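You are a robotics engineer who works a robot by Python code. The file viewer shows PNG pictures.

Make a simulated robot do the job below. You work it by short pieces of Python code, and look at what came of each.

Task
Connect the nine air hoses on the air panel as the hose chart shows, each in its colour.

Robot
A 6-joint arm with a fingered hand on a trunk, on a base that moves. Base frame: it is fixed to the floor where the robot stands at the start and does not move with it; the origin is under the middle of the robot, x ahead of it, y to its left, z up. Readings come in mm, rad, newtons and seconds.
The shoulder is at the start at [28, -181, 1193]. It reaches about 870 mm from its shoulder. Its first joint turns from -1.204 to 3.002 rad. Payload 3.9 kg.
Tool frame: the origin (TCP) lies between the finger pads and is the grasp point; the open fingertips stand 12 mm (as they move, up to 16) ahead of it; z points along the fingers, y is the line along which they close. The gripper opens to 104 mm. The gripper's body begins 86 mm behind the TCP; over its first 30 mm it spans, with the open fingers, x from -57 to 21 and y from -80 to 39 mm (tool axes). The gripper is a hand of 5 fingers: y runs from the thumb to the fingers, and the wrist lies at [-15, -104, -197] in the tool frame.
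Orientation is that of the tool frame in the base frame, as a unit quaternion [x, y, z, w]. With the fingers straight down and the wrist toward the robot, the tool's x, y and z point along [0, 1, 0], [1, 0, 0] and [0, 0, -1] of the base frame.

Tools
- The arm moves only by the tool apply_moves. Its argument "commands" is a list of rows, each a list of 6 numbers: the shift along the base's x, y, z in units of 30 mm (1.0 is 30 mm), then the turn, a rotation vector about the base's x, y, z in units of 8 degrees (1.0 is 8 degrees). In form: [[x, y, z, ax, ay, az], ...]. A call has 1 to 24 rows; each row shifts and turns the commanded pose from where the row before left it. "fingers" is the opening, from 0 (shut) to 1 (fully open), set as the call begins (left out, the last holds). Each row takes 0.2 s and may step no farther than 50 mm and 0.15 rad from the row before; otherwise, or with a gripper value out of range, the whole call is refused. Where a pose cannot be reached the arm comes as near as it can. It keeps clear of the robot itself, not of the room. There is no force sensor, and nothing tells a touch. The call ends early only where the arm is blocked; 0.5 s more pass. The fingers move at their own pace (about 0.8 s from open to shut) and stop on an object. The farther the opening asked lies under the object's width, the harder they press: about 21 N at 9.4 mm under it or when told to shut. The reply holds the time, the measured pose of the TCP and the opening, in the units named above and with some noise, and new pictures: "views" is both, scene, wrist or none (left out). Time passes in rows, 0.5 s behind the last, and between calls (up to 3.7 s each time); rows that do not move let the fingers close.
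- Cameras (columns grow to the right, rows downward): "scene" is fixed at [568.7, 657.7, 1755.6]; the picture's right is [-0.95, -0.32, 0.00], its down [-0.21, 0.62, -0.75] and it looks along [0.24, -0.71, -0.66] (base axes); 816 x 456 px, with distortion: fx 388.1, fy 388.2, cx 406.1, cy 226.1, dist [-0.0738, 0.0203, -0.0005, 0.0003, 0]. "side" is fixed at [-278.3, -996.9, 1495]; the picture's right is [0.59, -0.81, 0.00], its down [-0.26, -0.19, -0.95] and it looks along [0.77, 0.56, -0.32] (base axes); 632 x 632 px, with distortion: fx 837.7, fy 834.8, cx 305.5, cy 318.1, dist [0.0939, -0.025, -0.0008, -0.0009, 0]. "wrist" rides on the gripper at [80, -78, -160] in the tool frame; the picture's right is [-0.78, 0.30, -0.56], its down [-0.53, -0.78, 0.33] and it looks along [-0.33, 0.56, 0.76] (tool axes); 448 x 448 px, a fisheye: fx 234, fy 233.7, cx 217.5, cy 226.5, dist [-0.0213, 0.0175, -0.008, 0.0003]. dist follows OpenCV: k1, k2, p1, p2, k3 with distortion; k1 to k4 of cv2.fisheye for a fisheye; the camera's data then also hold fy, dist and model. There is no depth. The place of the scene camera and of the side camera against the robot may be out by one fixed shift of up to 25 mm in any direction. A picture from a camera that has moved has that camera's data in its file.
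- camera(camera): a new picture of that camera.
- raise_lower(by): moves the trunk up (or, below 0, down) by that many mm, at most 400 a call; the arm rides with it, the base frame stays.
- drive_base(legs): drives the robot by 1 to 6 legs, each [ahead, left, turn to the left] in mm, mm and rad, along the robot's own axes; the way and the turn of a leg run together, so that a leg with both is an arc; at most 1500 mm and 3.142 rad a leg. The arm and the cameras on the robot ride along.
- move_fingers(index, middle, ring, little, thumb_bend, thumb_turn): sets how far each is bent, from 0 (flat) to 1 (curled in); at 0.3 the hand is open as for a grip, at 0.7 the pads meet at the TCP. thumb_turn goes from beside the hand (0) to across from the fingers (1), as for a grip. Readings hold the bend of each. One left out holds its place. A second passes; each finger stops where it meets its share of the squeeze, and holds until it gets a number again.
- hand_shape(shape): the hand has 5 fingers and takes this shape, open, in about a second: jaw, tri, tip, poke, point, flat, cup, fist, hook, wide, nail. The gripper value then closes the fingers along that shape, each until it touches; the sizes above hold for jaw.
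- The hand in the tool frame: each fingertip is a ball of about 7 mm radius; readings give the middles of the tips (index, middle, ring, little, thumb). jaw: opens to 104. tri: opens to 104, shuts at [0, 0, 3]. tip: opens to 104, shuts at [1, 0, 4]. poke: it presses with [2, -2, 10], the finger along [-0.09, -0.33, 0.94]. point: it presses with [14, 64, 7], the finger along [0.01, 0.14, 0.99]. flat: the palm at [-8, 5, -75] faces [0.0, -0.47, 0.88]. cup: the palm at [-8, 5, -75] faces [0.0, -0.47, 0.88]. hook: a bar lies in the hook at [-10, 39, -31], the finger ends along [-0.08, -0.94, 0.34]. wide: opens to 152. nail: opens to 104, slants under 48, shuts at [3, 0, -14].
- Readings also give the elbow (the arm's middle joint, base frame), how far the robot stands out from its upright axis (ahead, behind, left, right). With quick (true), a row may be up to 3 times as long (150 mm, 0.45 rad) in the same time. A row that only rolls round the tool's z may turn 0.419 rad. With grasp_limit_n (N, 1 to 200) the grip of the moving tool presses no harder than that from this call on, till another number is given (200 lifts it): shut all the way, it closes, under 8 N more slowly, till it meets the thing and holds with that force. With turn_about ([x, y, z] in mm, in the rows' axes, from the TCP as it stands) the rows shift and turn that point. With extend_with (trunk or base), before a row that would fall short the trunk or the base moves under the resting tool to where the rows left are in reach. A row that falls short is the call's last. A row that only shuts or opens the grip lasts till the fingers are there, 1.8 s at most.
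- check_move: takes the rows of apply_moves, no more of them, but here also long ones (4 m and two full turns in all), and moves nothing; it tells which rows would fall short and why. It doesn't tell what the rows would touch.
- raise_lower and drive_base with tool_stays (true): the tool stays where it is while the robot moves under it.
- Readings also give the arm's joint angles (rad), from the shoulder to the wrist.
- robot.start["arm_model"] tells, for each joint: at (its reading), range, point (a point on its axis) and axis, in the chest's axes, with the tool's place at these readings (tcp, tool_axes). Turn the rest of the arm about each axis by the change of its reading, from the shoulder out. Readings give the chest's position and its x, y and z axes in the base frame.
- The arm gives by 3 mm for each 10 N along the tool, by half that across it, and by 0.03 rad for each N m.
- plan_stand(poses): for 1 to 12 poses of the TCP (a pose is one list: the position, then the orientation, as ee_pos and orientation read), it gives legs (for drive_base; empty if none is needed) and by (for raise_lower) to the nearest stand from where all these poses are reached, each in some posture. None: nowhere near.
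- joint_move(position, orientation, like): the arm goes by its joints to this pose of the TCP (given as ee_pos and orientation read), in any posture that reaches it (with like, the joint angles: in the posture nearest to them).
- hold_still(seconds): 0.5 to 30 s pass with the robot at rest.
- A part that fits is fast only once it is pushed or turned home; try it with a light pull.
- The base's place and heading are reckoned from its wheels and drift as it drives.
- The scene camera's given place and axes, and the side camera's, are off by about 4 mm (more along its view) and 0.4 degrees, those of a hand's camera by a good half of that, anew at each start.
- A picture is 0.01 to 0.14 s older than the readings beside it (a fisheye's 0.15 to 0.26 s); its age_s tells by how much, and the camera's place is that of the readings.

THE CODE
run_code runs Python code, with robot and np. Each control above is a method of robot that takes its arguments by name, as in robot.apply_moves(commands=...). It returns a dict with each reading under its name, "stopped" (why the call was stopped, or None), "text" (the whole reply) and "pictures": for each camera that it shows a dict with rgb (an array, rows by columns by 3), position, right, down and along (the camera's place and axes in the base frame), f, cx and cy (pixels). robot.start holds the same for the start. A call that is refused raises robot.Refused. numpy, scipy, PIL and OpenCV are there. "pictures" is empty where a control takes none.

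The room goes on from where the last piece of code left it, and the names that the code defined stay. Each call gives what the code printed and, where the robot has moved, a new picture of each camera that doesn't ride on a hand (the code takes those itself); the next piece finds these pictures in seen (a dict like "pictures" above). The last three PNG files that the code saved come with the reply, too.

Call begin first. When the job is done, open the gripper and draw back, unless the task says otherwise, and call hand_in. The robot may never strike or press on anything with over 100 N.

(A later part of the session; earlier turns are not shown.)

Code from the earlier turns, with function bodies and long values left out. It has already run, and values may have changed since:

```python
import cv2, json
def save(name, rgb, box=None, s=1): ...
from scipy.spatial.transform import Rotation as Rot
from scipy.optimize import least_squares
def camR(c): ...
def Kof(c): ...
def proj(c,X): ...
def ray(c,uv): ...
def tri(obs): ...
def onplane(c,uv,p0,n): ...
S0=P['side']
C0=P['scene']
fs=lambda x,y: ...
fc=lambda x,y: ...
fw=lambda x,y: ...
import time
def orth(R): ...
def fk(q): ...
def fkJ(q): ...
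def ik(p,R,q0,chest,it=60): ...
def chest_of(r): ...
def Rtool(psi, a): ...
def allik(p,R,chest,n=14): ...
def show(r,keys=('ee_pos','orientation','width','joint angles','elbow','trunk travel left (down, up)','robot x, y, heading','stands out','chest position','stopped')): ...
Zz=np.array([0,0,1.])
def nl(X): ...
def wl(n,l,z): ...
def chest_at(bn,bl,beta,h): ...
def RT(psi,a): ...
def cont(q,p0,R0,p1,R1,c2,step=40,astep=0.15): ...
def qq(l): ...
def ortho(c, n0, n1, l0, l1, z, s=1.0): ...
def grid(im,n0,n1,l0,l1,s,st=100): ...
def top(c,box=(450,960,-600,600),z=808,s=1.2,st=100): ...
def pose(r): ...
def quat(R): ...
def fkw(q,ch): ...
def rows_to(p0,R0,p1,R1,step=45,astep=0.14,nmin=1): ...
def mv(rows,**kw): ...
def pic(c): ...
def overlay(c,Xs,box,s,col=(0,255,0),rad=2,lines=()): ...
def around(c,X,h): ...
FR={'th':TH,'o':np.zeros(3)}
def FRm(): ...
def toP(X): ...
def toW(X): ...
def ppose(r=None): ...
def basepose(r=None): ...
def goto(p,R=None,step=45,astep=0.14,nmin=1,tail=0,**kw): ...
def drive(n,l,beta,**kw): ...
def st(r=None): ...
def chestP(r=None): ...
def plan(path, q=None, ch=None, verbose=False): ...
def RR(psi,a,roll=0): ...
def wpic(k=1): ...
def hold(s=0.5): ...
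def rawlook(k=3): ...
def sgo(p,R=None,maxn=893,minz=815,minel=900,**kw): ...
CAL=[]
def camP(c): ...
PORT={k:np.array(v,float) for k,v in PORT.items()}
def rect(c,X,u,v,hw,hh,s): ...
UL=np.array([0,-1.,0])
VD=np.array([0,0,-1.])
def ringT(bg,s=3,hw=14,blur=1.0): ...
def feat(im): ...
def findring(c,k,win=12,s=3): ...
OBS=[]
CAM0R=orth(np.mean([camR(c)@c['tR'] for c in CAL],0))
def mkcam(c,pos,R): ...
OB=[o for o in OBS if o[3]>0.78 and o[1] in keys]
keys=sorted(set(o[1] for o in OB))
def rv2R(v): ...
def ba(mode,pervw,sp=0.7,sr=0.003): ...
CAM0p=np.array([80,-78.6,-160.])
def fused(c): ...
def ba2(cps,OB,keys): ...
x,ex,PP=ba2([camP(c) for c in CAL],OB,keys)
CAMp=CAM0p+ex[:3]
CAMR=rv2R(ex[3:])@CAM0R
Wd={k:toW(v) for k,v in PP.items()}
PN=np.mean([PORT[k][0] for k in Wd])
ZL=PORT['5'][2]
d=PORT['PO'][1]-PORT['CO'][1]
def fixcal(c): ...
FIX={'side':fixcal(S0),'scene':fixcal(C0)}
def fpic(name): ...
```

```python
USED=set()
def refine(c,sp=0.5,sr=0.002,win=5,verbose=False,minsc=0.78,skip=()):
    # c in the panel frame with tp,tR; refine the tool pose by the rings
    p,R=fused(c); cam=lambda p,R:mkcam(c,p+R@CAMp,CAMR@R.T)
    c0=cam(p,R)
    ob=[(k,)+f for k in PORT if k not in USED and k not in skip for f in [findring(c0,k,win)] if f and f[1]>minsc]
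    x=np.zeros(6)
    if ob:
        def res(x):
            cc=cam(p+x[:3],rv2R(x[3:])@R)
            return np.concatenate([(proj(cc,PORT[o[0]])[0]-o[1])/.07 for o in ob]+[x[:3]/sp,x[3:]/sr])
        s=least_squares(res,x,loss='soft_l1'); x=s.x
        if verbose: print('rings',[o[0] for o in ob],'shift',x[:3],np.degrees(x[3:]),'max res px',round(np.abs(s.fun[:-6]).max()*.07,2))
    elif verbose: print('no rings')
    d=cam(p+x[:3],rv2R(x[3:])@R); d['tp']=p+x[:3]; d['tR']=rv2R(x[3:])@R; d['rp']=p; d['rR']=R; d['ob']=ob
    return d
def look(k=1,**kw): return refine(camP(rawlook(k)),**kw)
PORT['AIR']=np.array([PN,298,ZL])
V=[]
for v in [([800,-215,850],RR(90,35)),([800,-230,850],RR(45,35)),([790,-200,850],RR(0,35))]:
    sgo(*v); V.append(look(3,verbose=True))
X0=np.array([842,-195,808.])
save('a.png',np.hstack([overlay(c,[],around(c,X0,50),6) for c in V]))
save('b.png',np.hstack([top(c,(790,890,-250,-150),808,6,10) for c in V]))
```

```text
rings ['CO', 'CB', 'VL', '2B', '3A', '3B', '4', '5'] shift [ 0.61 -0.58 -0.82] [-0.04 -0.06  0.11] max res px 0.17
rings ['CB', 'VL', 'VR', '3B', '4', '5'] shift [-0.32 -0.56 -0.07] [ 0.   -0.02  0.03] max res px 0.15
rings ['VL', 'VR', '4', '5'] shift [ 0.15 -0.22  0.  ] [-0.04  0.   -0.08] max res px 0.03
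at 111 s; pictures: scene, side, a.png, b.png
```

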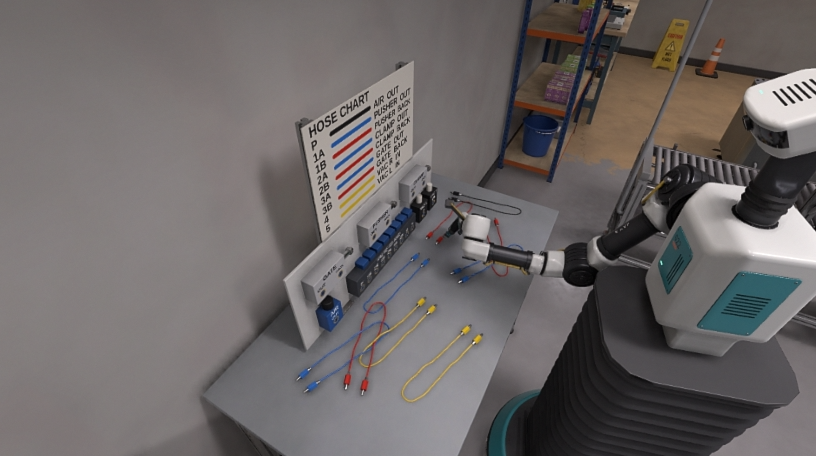

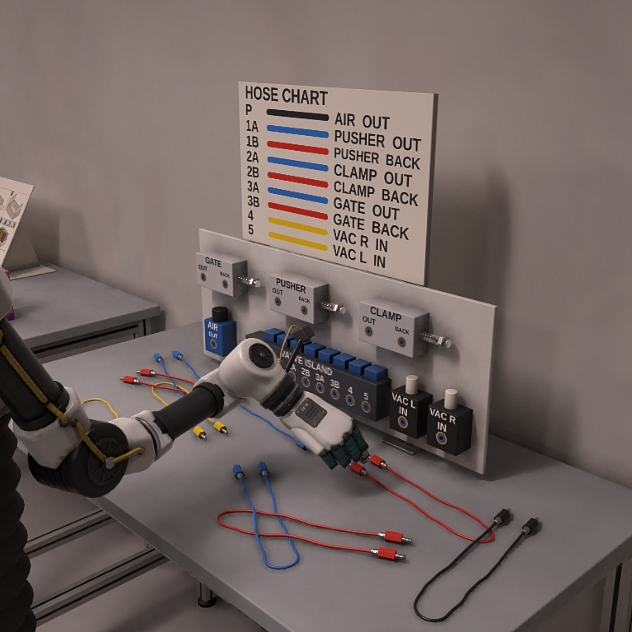

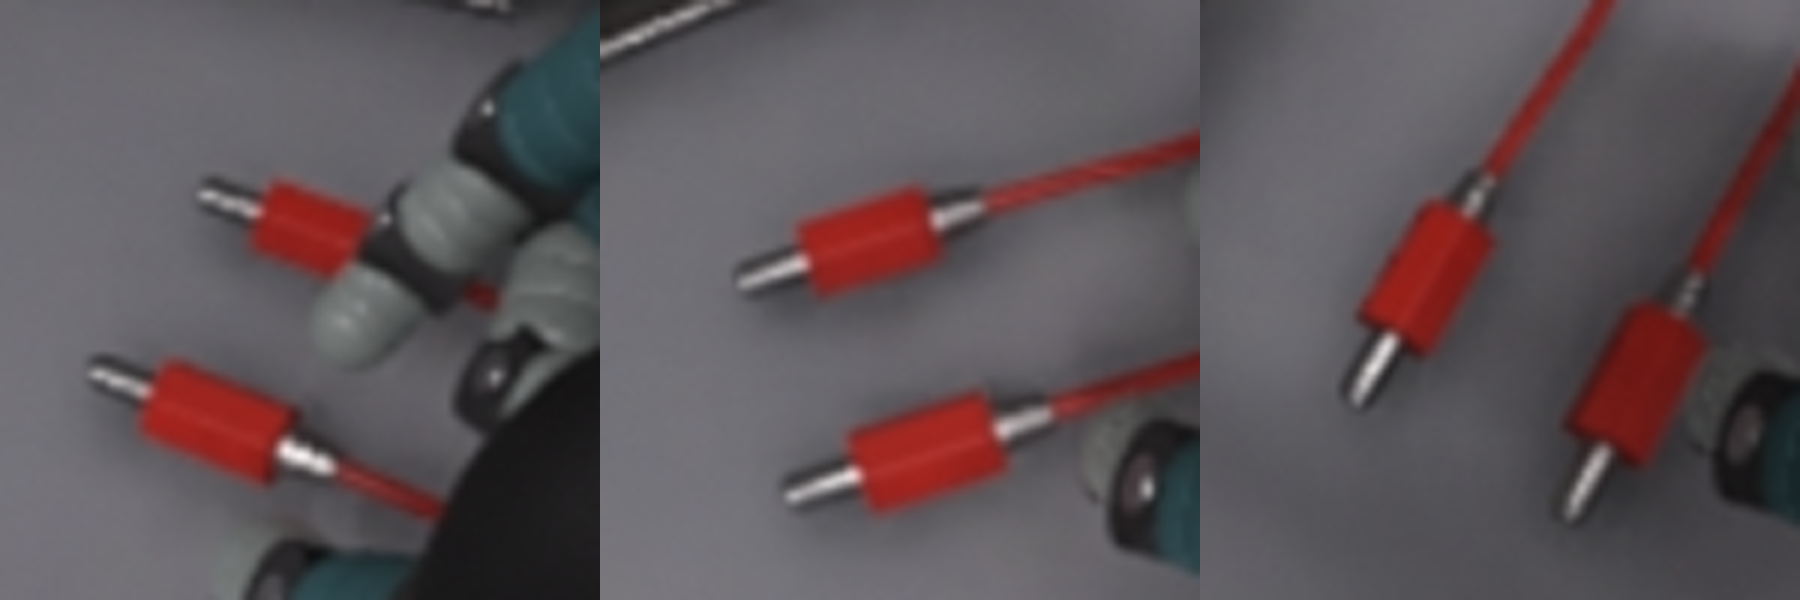

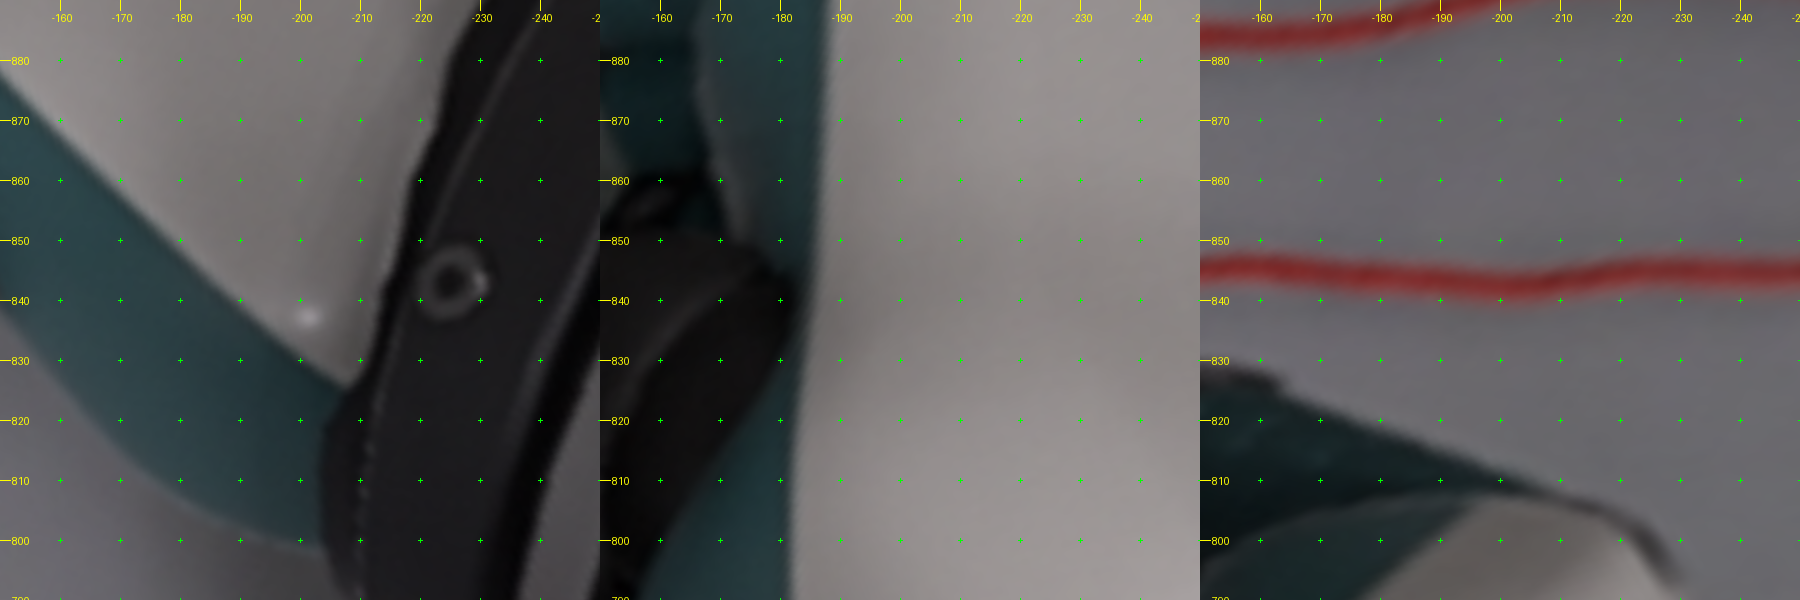

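```python
def ortho(c,n0,n1,l0,l1,z,s=1.0):
    ns=n1-(np.arange(int((n1-n0)*s))+.5)/s; ls=l1-(np.arange(int((l1-l0)*s))+.5)/s; Lg,Ng=np.meshgrid(ls,ns)
    X=np.stack([Ng,Lg,Ng*0+z],-1)
    uv=proj(c,X.reshape(-1,3)).reshape(*Ng.shape,2).astype(np.float32)
    return cv2.remap(c['rgb'],uv[...,0],uv[...,1],cv2.INTER_CUBIC)
CR=[refine(camP(c)) for c in CAL]
save('b.png',np.vstack([np.hstack([top(c,(800,880,-245,-145),806,6,10) for c in V]),np.hstack([top(c,(800,880,-245,-145),806,6,10) for c in [CR[2],CR[10],FIX['side']]])]))
for c in V+[CR[2],CR[10]]: print(c['position'])
```

```text
[ 722.85 -238.64 1027.17]
[ 726.91 -193.35 1028.  ]
[ 765.74 -122.2  1025.94]
[ 740.03 -227.54 1084.5 ]
[ 662.6  -189.94 1011.64]
at 111 s; pictures: b.png
```

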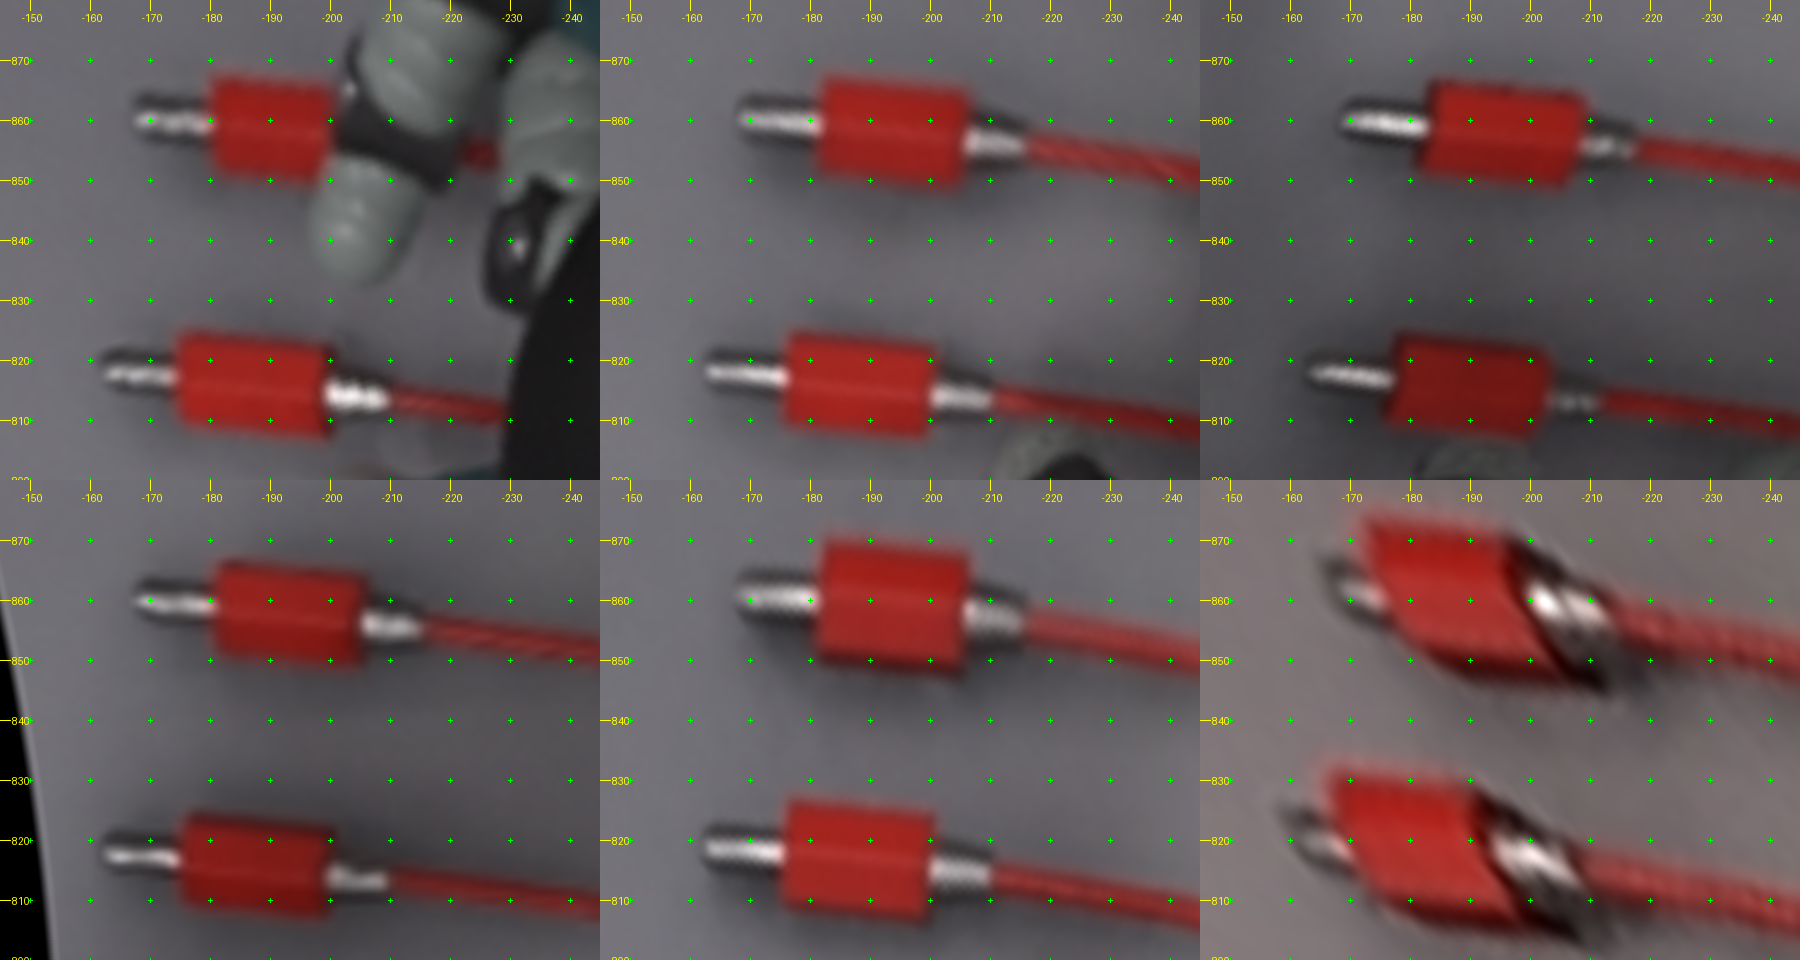

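```python
SH=dict(L=24.,ap=7.0,rt=3.5,Lt=14.,rf=4.5,rf2=3.3,Lf=10.,rh=2.1)
def plugR(psi,pitch=0,roll=0):  # columns: axis, left, up ; pitch>0 = tip up
    return Rot.from_euler('ZYX',[psi,-pitch,roll],degrees=True).as_matrix()
SS=6
def plug_polys(c,X,R,sh):
    u=R[:,0]; L=sh['L']/2; cam=c['position']; d=cam-X; out=[]
    w=d-(d@u)*u; w/=np.linalg.norm(w); v=np.cross(u,w)
    def cyl(a,b,ra,rb,ns,name):
        P_=[]; an=np.linspace(0,2*np.pi,16,endpoint=False); ring=np.outer(np.cos(an),w)+np.outer(np.sin(an),v)
        pts=[X+a*u+ra*ring,X+b*u+rb*ring]
        if name=='t': pts=[X+a*u+ra*ring,X+(b-1.5)*u+rb*ring,X+b*u+(rb-1.3)*ring]; b=b-1
        P_.append((name+'0',np.vstack(pts)))
        if ns>1:
            e=np.linspace(-.6,.6,ns)
            for i in range(ns-1):
                q=[(s_*v+np.sqrt(1-s_*s_)*w) for s_ in (e[i],(e[i]+e[i+1])/2,e[i+1])]
                P_.append((name+str(i+1),np.array([X+a*u+ra*t for t in q]+[X+b*u+rb*t for t in q])))
        return P_
    tip=cyl(L,L+sh['Lt'],sh['rt'],sh['rt'],4,'t'); fer=cyl(-L,-L-sh['Lf'],sh['rf'],sh['rf2'],4,'f'); hose=cyl(-L-sh['Lf'],-L-sh['Lf']-14,sh['rh'],sh['rh'],1,'h')
    rc=sh['ap']/np.cos(np.pi/6); an=np.arange(7)*np.pi/3; ring=rc*(np.outer(np.cos(an),R[:,1])+np.outer(np.sin(an),R[:,2]))
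    body=[('b',np.vstack([X+L*u+ring[:6],X-L*u+ring[:6]]))]
    for i in range(6):
        nrm=ring[i]+ring[i+1]; nrm/=np.linalg.norm(nrm)
        if (d-nrm*sh['ap'])@nrm>0.25*np.linalg.norm(d): body.append(('b%d'%i,np.array([X+L*u+ring[i],X+L*u+ring[i+1],X-L*u+ring[i+1],X-L*u+ring[i]])))
    du=d@u
    if abs(du)-L>0.12*np.linalg.norm(d): body.append(('be',X+np.sign(du)*L*u+ring[:6]))
    return (hose+fer+body+tip) if du>0 else (tip+body+fer+hose)
def render(c,X,R,sh,box,blur,names=None):
    W,H=box[2]-box[0],box[3]-box[1]; lab=np.zeros((H*SS,W*SS),np.uint8); polys=plug_polys(c,X,R,sh)
    names=names or [p[0] for p in polys]
    UV=(proj(c,np.vstack([p[1] for p in polys]))-box[:2]+.5)*SS-.5; o=0
    for nm,P_ in polys:
        uv=UV[o:o+len(P_)]; o+=len(P_)
        if nm not in names: continue
        h=cv2.convexHull((uv*16).round().astype(np.int32)); cv2.fillConvexPoly(lab,h,names.index(nm)+1,cv2.LINE_8,4)
    B=[cv2.GaussianBlur(cv2.resize((lab==i+1).astype(np.float32),(W,H),interpolation=cv2.INTER_AREA),(0,0),blur) for i in range(len(names))]
    return np.array(B),names
class PV:
    def __init__(s,c,X,R,sh,occ=None,bgm=(),blur=0.7,pad=3):
        s.c=c; s.blur=blur; uv=proj(c,np.vstack([p[1] for p in plug_polys(c,X,R,sh)])); H,W=c['rgb'].shape[:2]
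        a=np.maximum(np.floor(uv.min(0))-8,0).astype(int); b=np.minimum(np.ceil(uv.max(0))+9,[W,H]).astype(int); s.box=bx=np.r_[a,b]
        s.I=c['rgb'][a[1]:b[1],a[0]:b[0]].astype(float); B,s.names=render(c,X,R,sh,bx,.3)
        al=B[[i for i,n in enumerate(s.names) if n[0]!='h']].sum(0)
        m=cv2.distanceTransform((al<.5).astype(np.uint8),cv2.DIST_L2,5)<=pad
        if occ is not None: m&=~occ[a[1]:b[1],a[0]:b[0]]
        s.m=m; yy,xx=np.nonzero(m); x=(xx-xx.mean())/15; y=(yy-yy.mean())/15
        s.bg=[x*0+1,x,y,x*x,x*y,y*y]+[g[a[1]:b[1],a[0]:b[0]][m] for g in bgm]; s.w=np.ones(m.sum()); s.Y=s.I[m]
    def res(s,X,R,sh,upd=False):
        B,_=render(s.c,X,R,sh,s.box,s.blur,s.names); B=B[:,s.m]; al=1-B.sum(0)
        A=np.vstack([B,np.array(s.bg)*al]).T; Aw=A*s.w[:,None]
        co=np.linalg.solve(Aw.T@Aw+1e-3*np.eye(A.shape[1]),Aw.T@(s.Y*s.w[:,None])); e=s.Y-A@co; s.co=co; s.fit=A@co
        if upd: s.w=1/np.sqrt(1+(e**2).mean(1)/8**2); s.rms=np.sqrt((e**2).mean())
        return (e*s.w[:,None]).ravel()/8
def gn(f,x,steps,it=8,upd=None,tol=0.05):
    x=np.array(x,float); steps=np.array(steps,float)
    for k in range(it):
        if upd: upd(x)
        r0=f(x); J=np.array([(f(x+d)-f(x-d))/2 for d in np.diag(steps)]).T
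        H=J.T@J; d=-np.linalg.solve(H+1e-6*np.eye(len(x)),J.T@r0); c0=r0@r0
        for a in (1.5,1,.5,.2):
            r1=f(x+a*d*steps)
            if r1@r1<c0: x=x+a*d*steps; break
        else: break
        if np.abs(d).max()<tol: break
    return x,np.sqrt(np.diag(np.linalg.inv(H+1e-6*np.eye(len(x)))))*steps
def outline(c,X,R,sh=None):
    L=[]
    for nm,P_ in plug_polys(c,X,R,sh or SH):
        if nm in ('b','t0','f0'):
            i=cv2.convexHull(proj(c,P_).astype(np.float32),returnPoints=False).ravel(); L.append(P_[np.r_[i,i[0]]])
    return L
t0=time.time()
cams=[V[0],V[1],CR[2],CR[10],CR[3],CR[11],CR[1]]
kk=list(SH)[:7]; x=np.r_[816,-187.5,806,84,0,0,[SH[k] for k in kk]]
cams=[V[0],V[1],CR[2],CR[10],CR[1],V[2]]
for rep in range(2):
    un=lambda x:(x[:3],plugR(*x[3:6]),dict(SH,**dict(zip(kk,x[6:]))))
    pv=[PV(c,*un(x)) for c in cams]
    x,sd=gn(lambda x:np.concatenate([p.res(*un(x)) for p in pv]),x,[.25,.25,.3,.7,1,3]+[.25]*7,upd=lambda x:[p.res(*un(x),upd=True) for p in pv])
    print(x,sd,[round(p.rms,1) for p in pv],time.time()-t0)
ims=[overlay(c,[],around(c,x[:3],37),8,lines=outline(c,*un(x))) for c in cams]
save('a.png',np.vstack([np.hstack(ims[:3]),np.hstack(ims[3:])]))
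```

```text
[ 815.44 -188.39  806.89   83.9    -0.82   -3.58   23.68    6.51    3.1    13.9     4.07    3.03    9.95] [0.03 0.02 0.05 0.07 0.12 0.3  0.03 0.02 0.04 0.04 0.06 0.05 0.05] [np.float64(5.6), np.float64(6.7), np.float64(5.9), np.float64(7.3), np.float64(4.7), np.float64(4.5)] 3.084109306335449
[ 815.44 -188.39  806.89   83.9    -0.82   -3.58   23.68    6.51    3.1    13.9     4.07    3.03    9.95] [0.03 0.02 0.05 0.07 0.13 0.3  0.03 0.02 0.04 0.04 0.06 0.06 0.05] [np.float64(5.6), np.float64(6.7), np.float64(5.8), np.float64(7.2), np.float64(4.7), np.float64(4.6)] 3.7829291820526123
at 111 s; pictures: a.png
```

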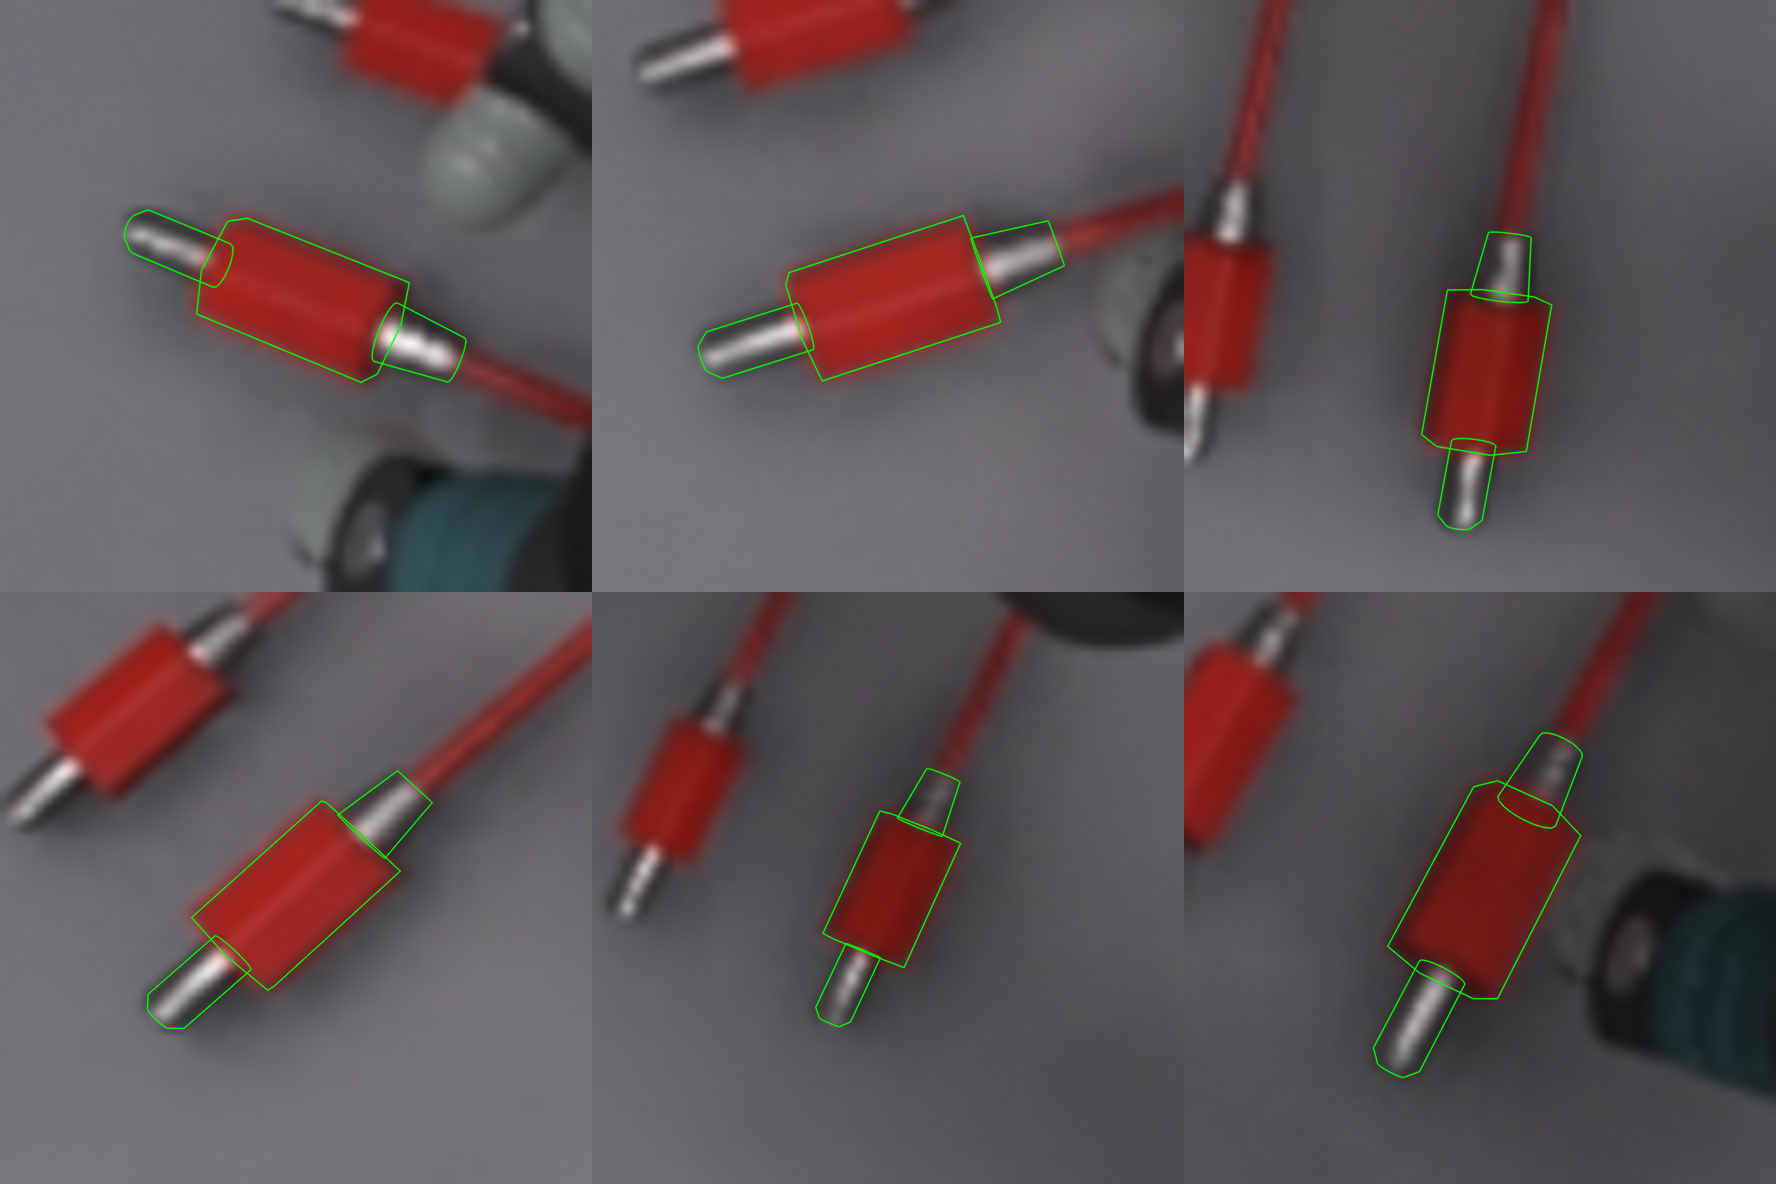

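```python
SH.update(L=23.8,ap=6.55,rt=3.1,Lt=13.9,rf=4.1,rf2=3.0,Lf=10.)
ZP=806.9
for p in [[700,-330,1000],[680,-300,950],[720,-350,950]]:
  p=np.array(p,float); y=FIX['side']['position']-p; y/=np.linalg.norm(y); 
  for a in [0,20,35]:
    h=np.cross(y,Zz); h/=np.linalg.norm(h); up=np.cross(h,y); aa=np.radians(a)
    R=np.c_[np.cos(aa)*h+np.sin(aa)*up,y,np.sin(aa)*h-np.cos(aa)*up]
    print(p,a,np.linalg.det(R).round(2),plan([([780,-230,950],RR(0,35)),(p,R)]))
```

```text
Traceback (most recent call last):
  File "code30", line 9, in <module>
    print(p,a,np.linalg.det(R).round(2),plan([([780,-230,950],RR(0,35)),(p,R)]))
                                        ~~~~^^^^^^^^^^^^^^^^^^^^^^^^^^^^^^^^^^^
  File "code21", line 10, in plan
    p1=np.array(p1,float); rv=Rot.from_matrix(R1@R0.T).as_rotvec(); n=int(max(np.linalg.norm(p1-p0)/30,np.linalg.norm(rv)/.12))+1
                              ~~~~~~~~~~~~~~~^^^^^^^^^
ValueError: Non-positive determinant (left-handed or null coordinate frame) in rotation matrix 0: [[-0.72  0.68 -0.12]
 [ 0.46  0.6   0.66]
 [-0.52 -0.42  0.74]].
at 111 s; pictures: none, as the robot has not moved
```

```python
def sideon(p,a):
    p=np.array(p,float); y=FIX['side']['position']-p; y/=np.linalg.norm(y); h=np.cross(Zz,y); h/=np.linalg.norm(h); up=np.cross(y,h); aa=np.radians(a)
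    return np.c_[np.cos(aa)*h+np.sin(aa)*up,y,np.sin(aa)*h-np.cos(aa)*up]
for p in [[700,-330,1000],[680,-300,950],[720,-350,950]]:
  for a in [20,35,50]:
    print(p,a,plan([([780,-230,950],RR(0,35)),(p,sideon(p,a))]))
```

```text
[700, -330, 1000] 20 None
[700, -330, 1000] 35 None
[700, -330, 1000] 50 {'q': array([ 0.5 ,  0.23,  0.  ,  1.17, -1.17, -1.93,  2.35]), 'elbow': 976, 'maxn': 798, 'minz': 866, 'q2': np.float64(0.12)}
[680, -300, 950] 20 None
[680, -300, 950] 35 None
[680, -300, 950] 50 {'q': array([ 0.41,  0.14,  0.  ,  1.15, -1.23, -1.91,  2.44]), 'elbow': 976, 'maxn': 798, 'minz': 866, 'q2': np.float64(0.12)}
[720, -350, 950] 20 {'q': array([ 0.95,  0.28,  0.  ,  0.41, -0.83, -1.99,  2.38]), 'elbow': 976, 'maxn': 873, 'minz': 866, 'q2': np.float64(0.12)}
[720, -350, 950] 35 {'q': array([ 0.73,  0.25,  0.  ,  0.72, -0.98, -1.95,  2.42]), 'elbow': 976, 'maxn': 843, 'minz': 866, 'q2': np.float64(0.12)}
[720, -350, 950] 50 {'q': array([ 0.58,  0.23,  0.  ,  0.86, -1.13, -1.85,  2.54]), 'elbow': 976, 'maxn': 810, 'minz': 866, 'q2': np.float64(0.12)}
at 111 s; pictures: none, as the robot has not moved
```

```python
sgo([780,-230,950],RR(0,35),fingers=0.13)
sgo([720,-350,950],sideon([720,-350,950],50)); c=look(3,verbose=True); sd=fpic('side')
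print(c['tips'],c['width'])
tp,tR=c['tp'],c['tR']
im=rect(sd,tp+tR@[-15,25,-45],tR[:,0],tR[:,2],70,70,6).copy()
f=lambda x,z:(int((x+15+70)*6),int((z+45+70)*6))
for t in c['tips']:
    # tip as seen on the plane y=25
    X=onplane(sd,proj(sd,tp+tR@t),tp+tR@[0,25,0],tR[:,1])[0]; X=tR.T@(X-tp); cv2.circle(im,f(X[0],X[2]),42,(0,255,0),1)
for a,col in [(25,(255,255,0)),(30,(0,255,255)),(35,(255,0,255)),(40,(255,128,0))]:
    aa=np.radians(a); o=np.array([0,3.5])+7*np.array([-np.sin(aa),np.cos(aa)]); d=np.array([np.cos(aa),np.sin(aa)])
    cv2.line(im,f(*(o-110*d)),f(*(o+20*d)),col,1,cv2.LINE_AA)
save('a.png',np.hstack([im,overlay(c,c['tips'][[0,4]]@tR.T+tp,around(c,tp,60),7,rad=60)]))
```

```text
no rings
[[  1.6  13.    4. ]
 [ -8.7  -4.3 -47.2]
 [-25.5  -7.3 -55.1]
 [-36.8  -7.8 -61.8]
 [  0.5 -15.3   2.9]] 13.6
at 115 s; pictures: scene, side, a.png
```

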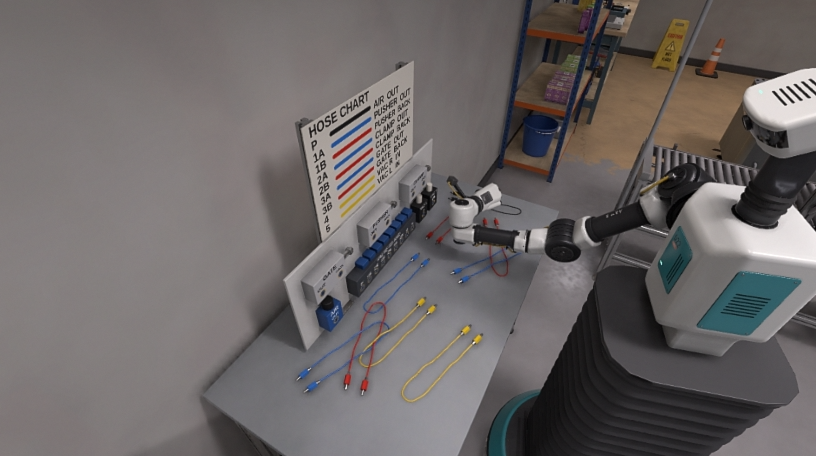

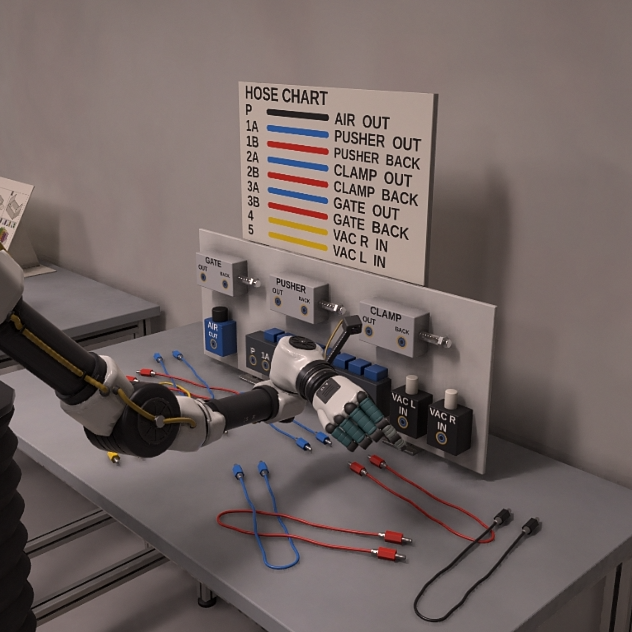

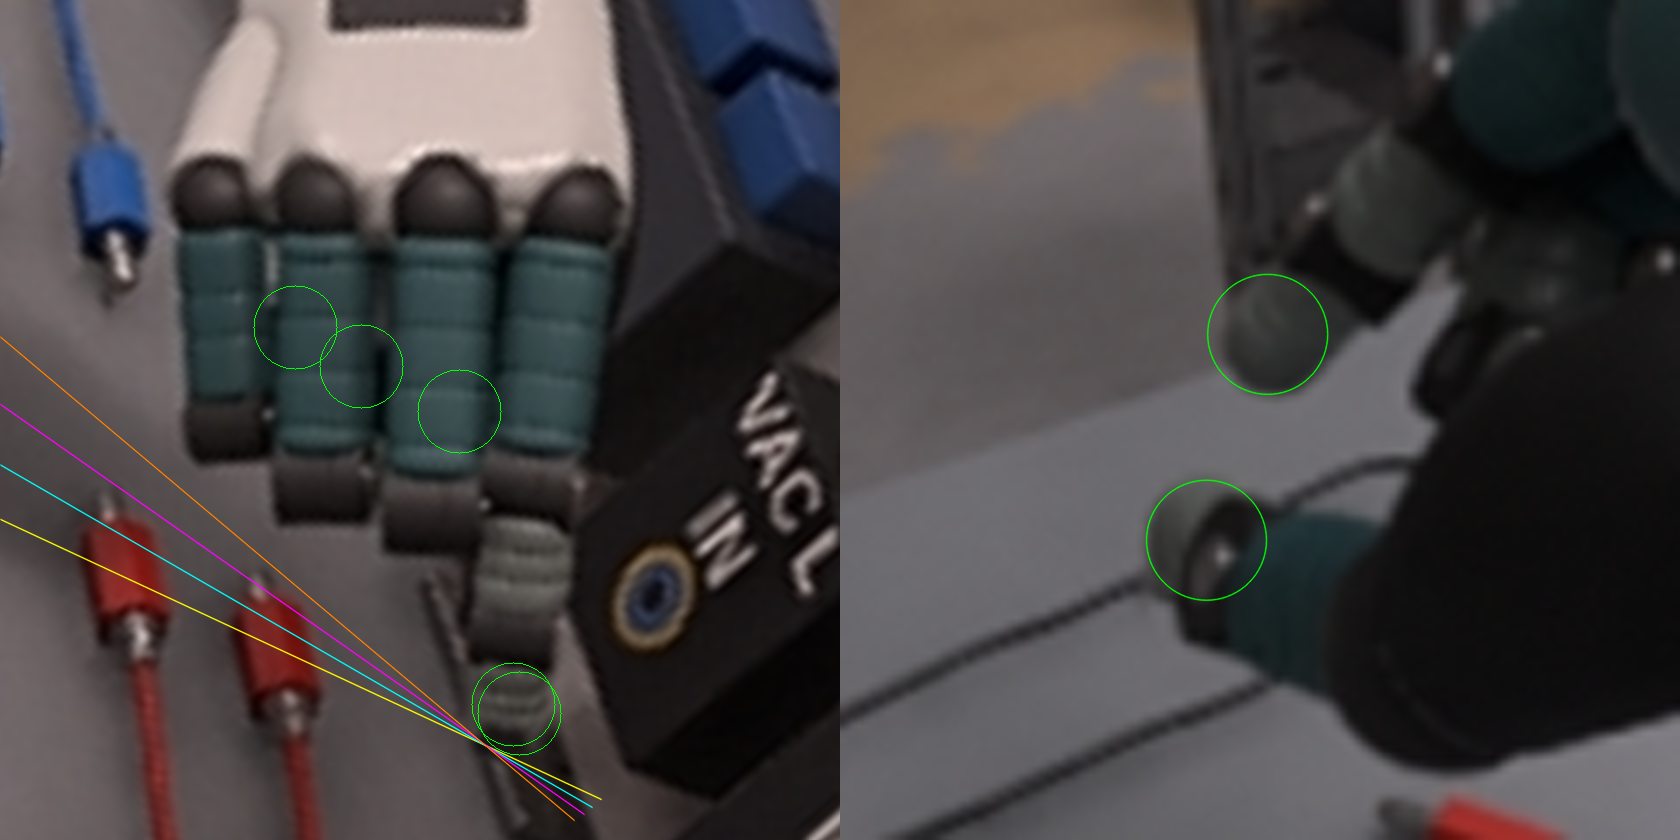

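```python
GT=np.array([0.5,0,3.5]); TILT=35.
def tcp_for(G,R): return np.array(G,float)-R@GT
def fit_table(cams,X,psi,free=False,occ=None,it=8):
    x=np.r_[X[0],X[1],psi,ZP,0,0]
    un=lambda x:(np.array([x[0],x[1],x[3]]),plugR(x[2],x[4],x[5]),SH)
    for blur,pad,k in ((1.6,6,3),(.7,3,6 if free else 3)):
        pv=[PV(c,*un(x),blur=blur,pad=pad,occ=occ) for c in cams]; full=lambda y:np.r_[y,x[len(y):]]
        y,sd=gn(lambda y:np.concatenate([p.res(*un(full(y))) for p in pv]),x[:k],np.array([.25,.25,.7,.3,1,3][:k])*(2 if blur>1 else 1),it=it,upd=lambda y:[p.res(*un(full(y)),upd=True) for p in pv])
        x=full(y)
    return un(x)[0],x[2],x[4:],[round(float(p.rms),1) for p in pv]
def gripstate(c): return c['tp']+c['tR']@((c['tips'][0]+c['tips'][4])/2)
sgo([790,-230,930],RR(0,35),fingers=0.26)
X=np.array([815.44,-188.39,ZP]); psi=83.9
R=RR(psi,TILT)
sgo(tcp_for(X+[0,0,60],R),R)
sgo(tcp_for(X+[0,0,25],R),R,minz=800); c=look(2,verbose=True); st()
print(gripstate(c)-X, np.degrees(Rot.from_matrix(c['tR']@R.T).as_rotvec()),c['tips'][[0,4]])
print(fit_table([c],X,psi))
save('a.png',overlay(c,c['tips'][[0,4]]@c['tR'].T+c['tp'],around(c,X,60),6,rad=50,lines=outline(c,X,plugR(psi))))
```

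```text
rings ['VL', 'VR', '2A', '2B', '3A', '3B', '4', '5'] shift [-0.36 -0.52 -0.61] [0.16 0.02 0.11] max res px 0.08
tcp [ 815.05 -192.75  834.  ] w 27.6 q [ 0.39  0.55  1.22  0.96 -0.89  0.25] elbow [ 388.08 -259.04 1024.5 ] trunk -377.0
[-0.64 -2.2  24.43] [-0.05  0.01  0.12] [[ -0.1  20.4   4.3]
 [  0.3 -21.    3. ]]
(array([ 815.75, -188.42,  806.9 ]), np.float64(85.12970401160845), array([0., 0.]), [11.3])
at 122 s; pictures: scene, side, a.png
```

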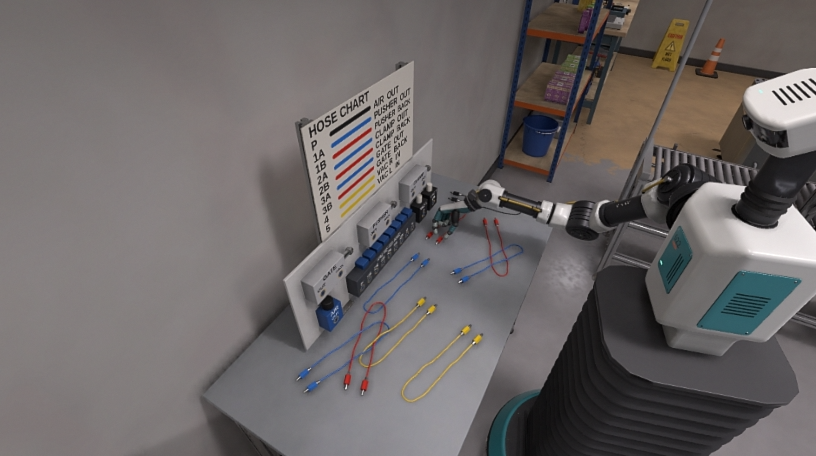

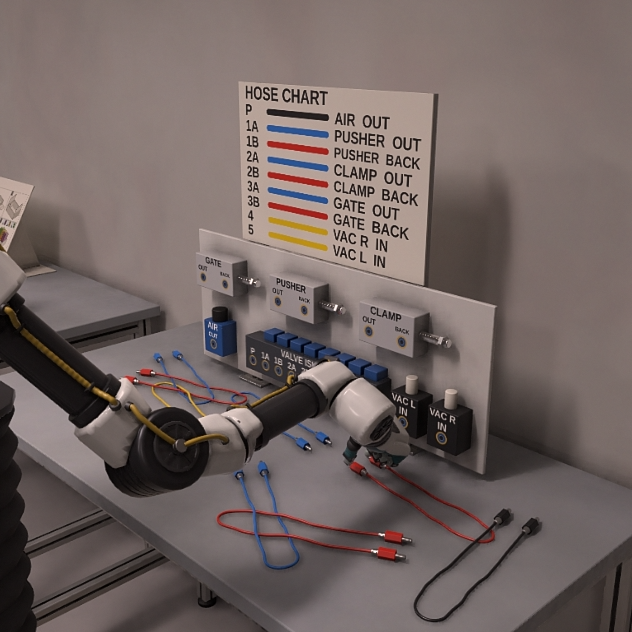

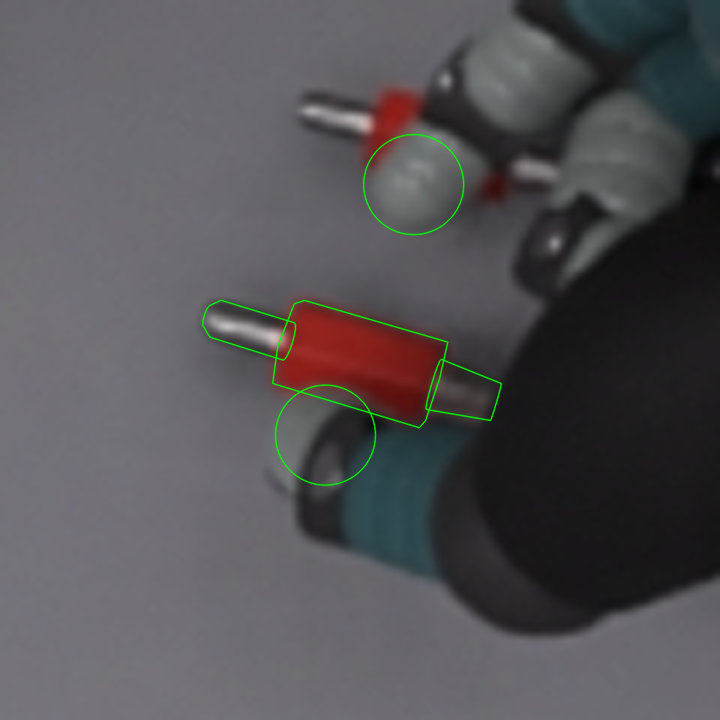

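```python
def rel(d,rv=(0,0,0),n=1,tail=0,**kw):
    # shift d (panel frame, mm), turn rv (panel frame, rad), in n rows
    d=FRm()@np.array(d,float); rv=FRm()@np.array(rv,float)
    n=max(n,int(np.ceil(np.linalg.norm(d)/45)),int(np.ceil(np.linalg.norm(rv)/.14)))
    return mv([np.r_[d/n/30,np.degrees(rv/n)/8].tolist()]*n+[[0]*6]*tail,**kw)
def rvec(R): return Rot.from_matrix(R).as_rotvec()
def tipsP(c): return c['tips'][[0,4]]@c['tR'].T+c['tp']
rel(X+[0,0,8]-gripstate(c),rvec(R@c['tR'].T),n=3,fingers=0.21); c=look(1,verbose=True); print(gripstate(c)-X,tipsP(c)-X,c['width'])
rel(X+[0,0,1.2]-gripstate(c),rvec(R@c['tR'].T),n=3); c=look(2,verbose=True); print(gripstate(c)-X,tipsP(c)-X,c['width'])
sd=fpic('side')
save('a.png',np.hstack([overlay(c,tipsP(c),around(c,X,60),6,rad=50,lines=outline(c,X,plugR(psi))),overlay(sd,tipsP(c),around(sd,X,40),9,rad=35,lines=outline(sd,X,plugR(psi)))]))
```

```text
rings ['VL', 'VR', '2A', '2B', '3A', '3B', '4', '5'] shift [-0.43  0.8   0.27] [ 0.14 -0.04  0.09] max res px 0.07
[-0.07  0.39  8.69] [[ 17.96  -1.25   8.7 ]
 [-18.1    2.03   8.68]] 20.2
rings ['VL', 'VR', '2A', '2B', '3A', '3B', '4', '5'] shift [ 0.32 -0.22  0.54] [ 0.17 -0.01  0.09] max res px 0.11
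[-0.63 -0.85  2.74] [[ 17.71  -2.63   2.48]
 [-18.97   0.92   3.01]] 20.85
at 125 s; pictures: scene, side, a.png
```

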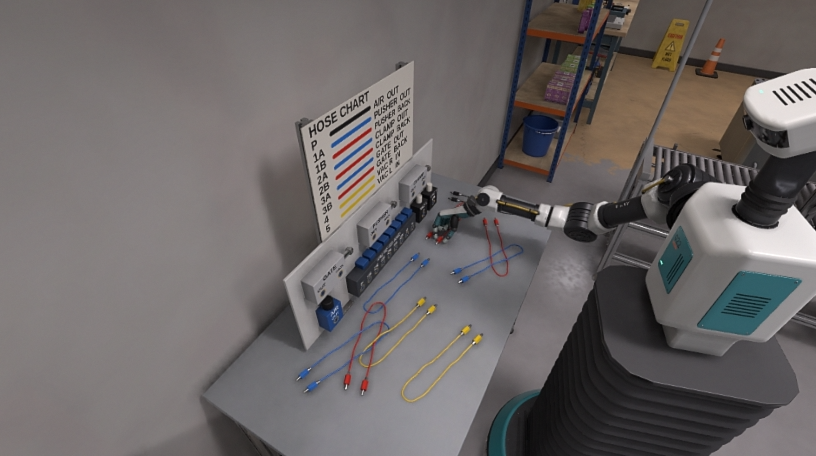

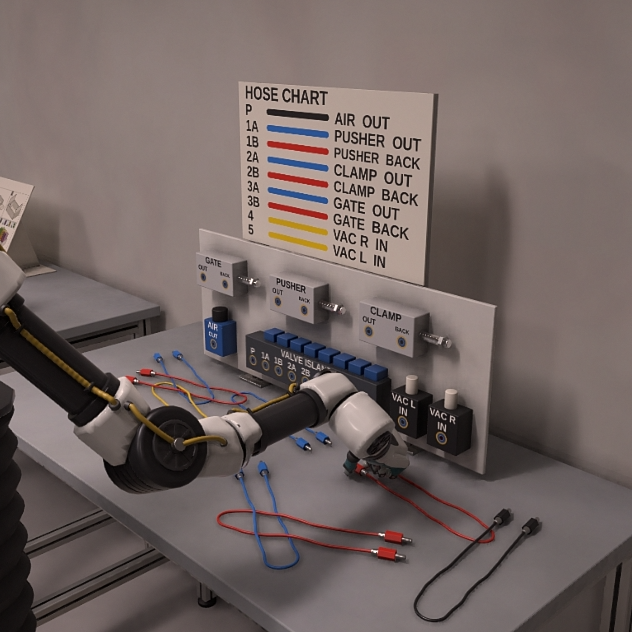

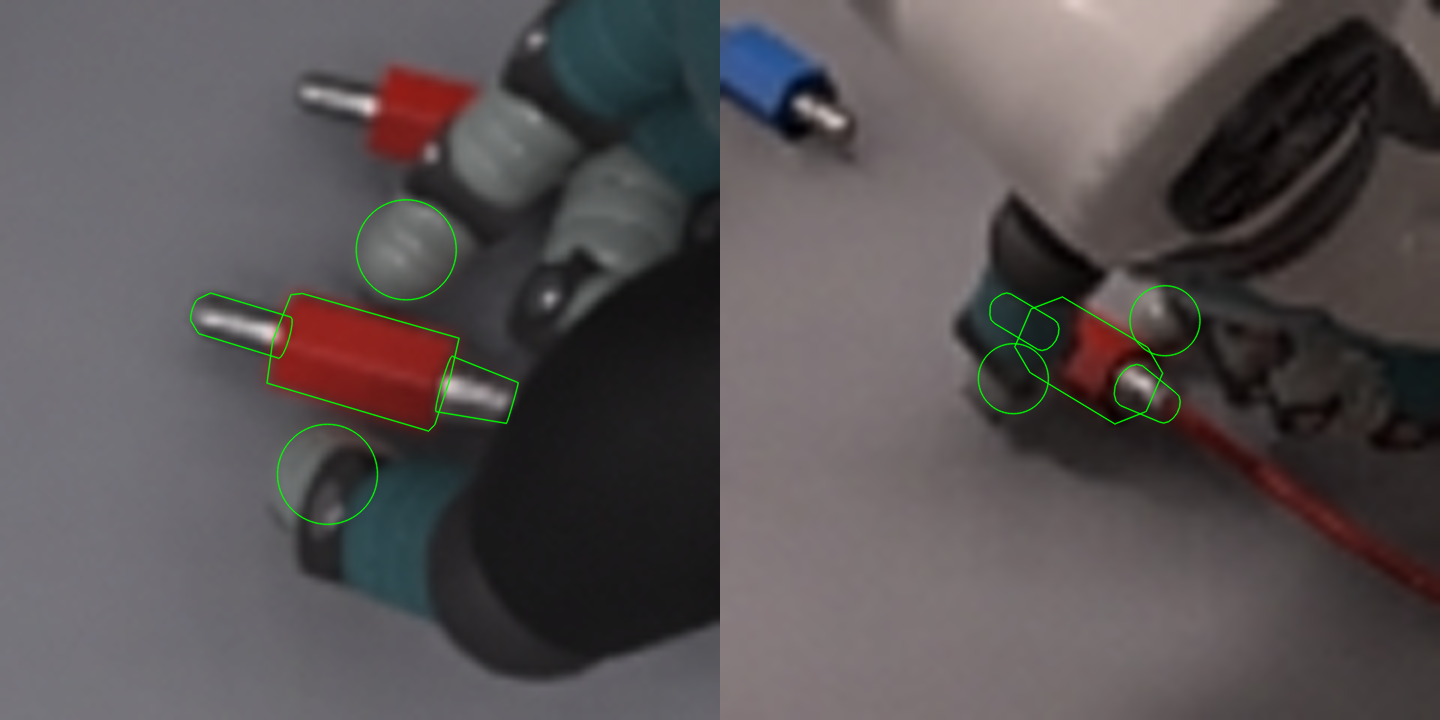

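```python
rel([0.6,0.8,-1.5],n=2); c=look(2,verbose=True); print(gripstate(c)-X,tipsP(c)-X,c['width'],c['tips'][[0,4]], np.degrees(rvec(c['tR']@R.T)))
```

```text
rings ['VL', 'VR', '2A', '2B', '3A', '3B', '4', '5'] shift [ 0.54 -0.   -0.19] [0.12 0.04 0.08] max res px 0.09
[-0.23 -0.62  2.24] [[ 18.05  -2.71   1.86]
 [-18.51   1.47   2.61]] 22.85 [[ -0.6  17.7   4. ]
 [  0.1 -19.1   3.6]] [-0.01  0.03  0.12]
at 127 s; pictures: scene, side
```

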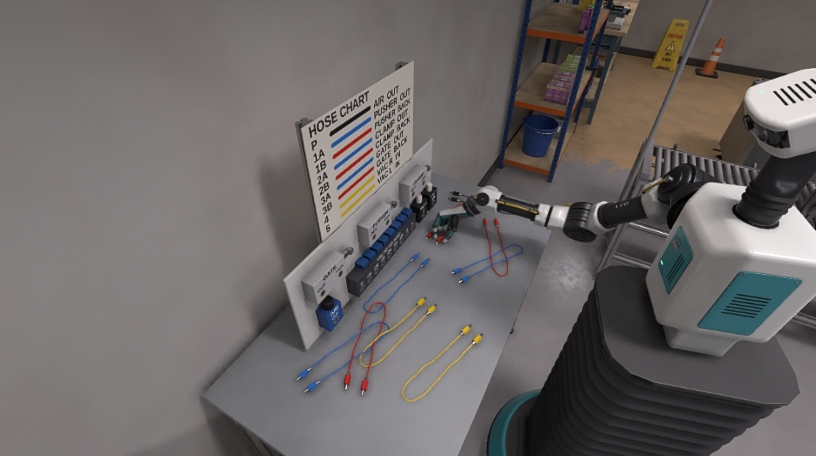

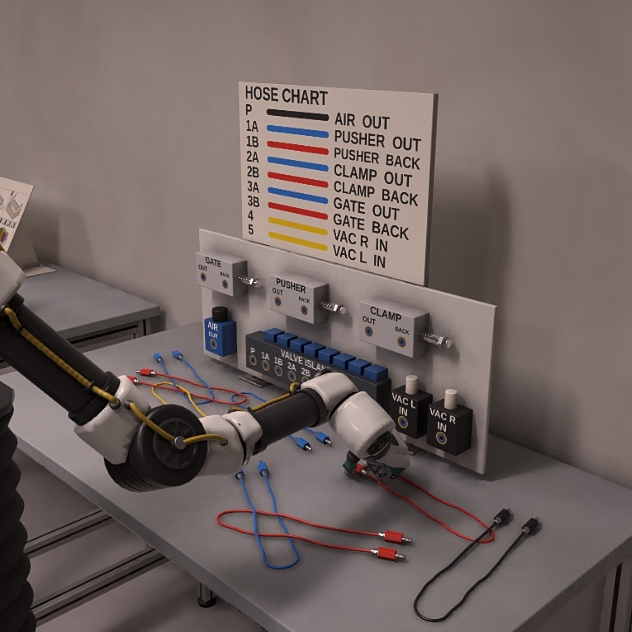

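```python
rel([0,0,1.5],n=1); c=look(1); print(gripstate(c)-X)
mv([[0]*6],fingers=0.0); c1=look(2,verbose=True); print(gripstate(c1)-X,c1['width'],c1['tips'][[0,4]])
rel([0,0,40],n=5); c2=look(2,verbose=True); print(gripstate(c2)-X,c2['width'],c2['tips'][[0,4]])
sd=fpic('side'); X2=X+gripstate(c2)-gripstate(c1)
save('a.png',np.hstack([overlay(c1,tipsP(c1),around(c1,X,45),7,rad=58,lines=outline(c1,X,plugR(psi))),overlay(c2,[],around(c2,X2,45),7),overlay(sd,[],around(sd,X2,45),7)]))
```

```text
[-0.51  0.05  2.81]
rings ['VL', 'VR', '2A', '2B', '3A', '3B', '4', '5'] shift [ 0.09  0.01 -0.24] [0.19 0.02 0.07] max res px 0.08
[-0.72  1.95  2.72] 12.3 [[  1.4  10.7   4. ]
 [  0.6 -14.2   3.2]]
rings ['CO', 'CB', 'VL', '2A', '2B', '3A', '3B', '4', '5'] shift [ 0.85 -0.61 -0.24] [ 0.04 -0.04  0.04] max res px 0.19
[-1.06  2.04 43.35] 12.55 [[  1.4   10.7    4.  ]
 [  1.2  -13.55   2.65]]
at 134 s; pictures: scene, side, a.png
```

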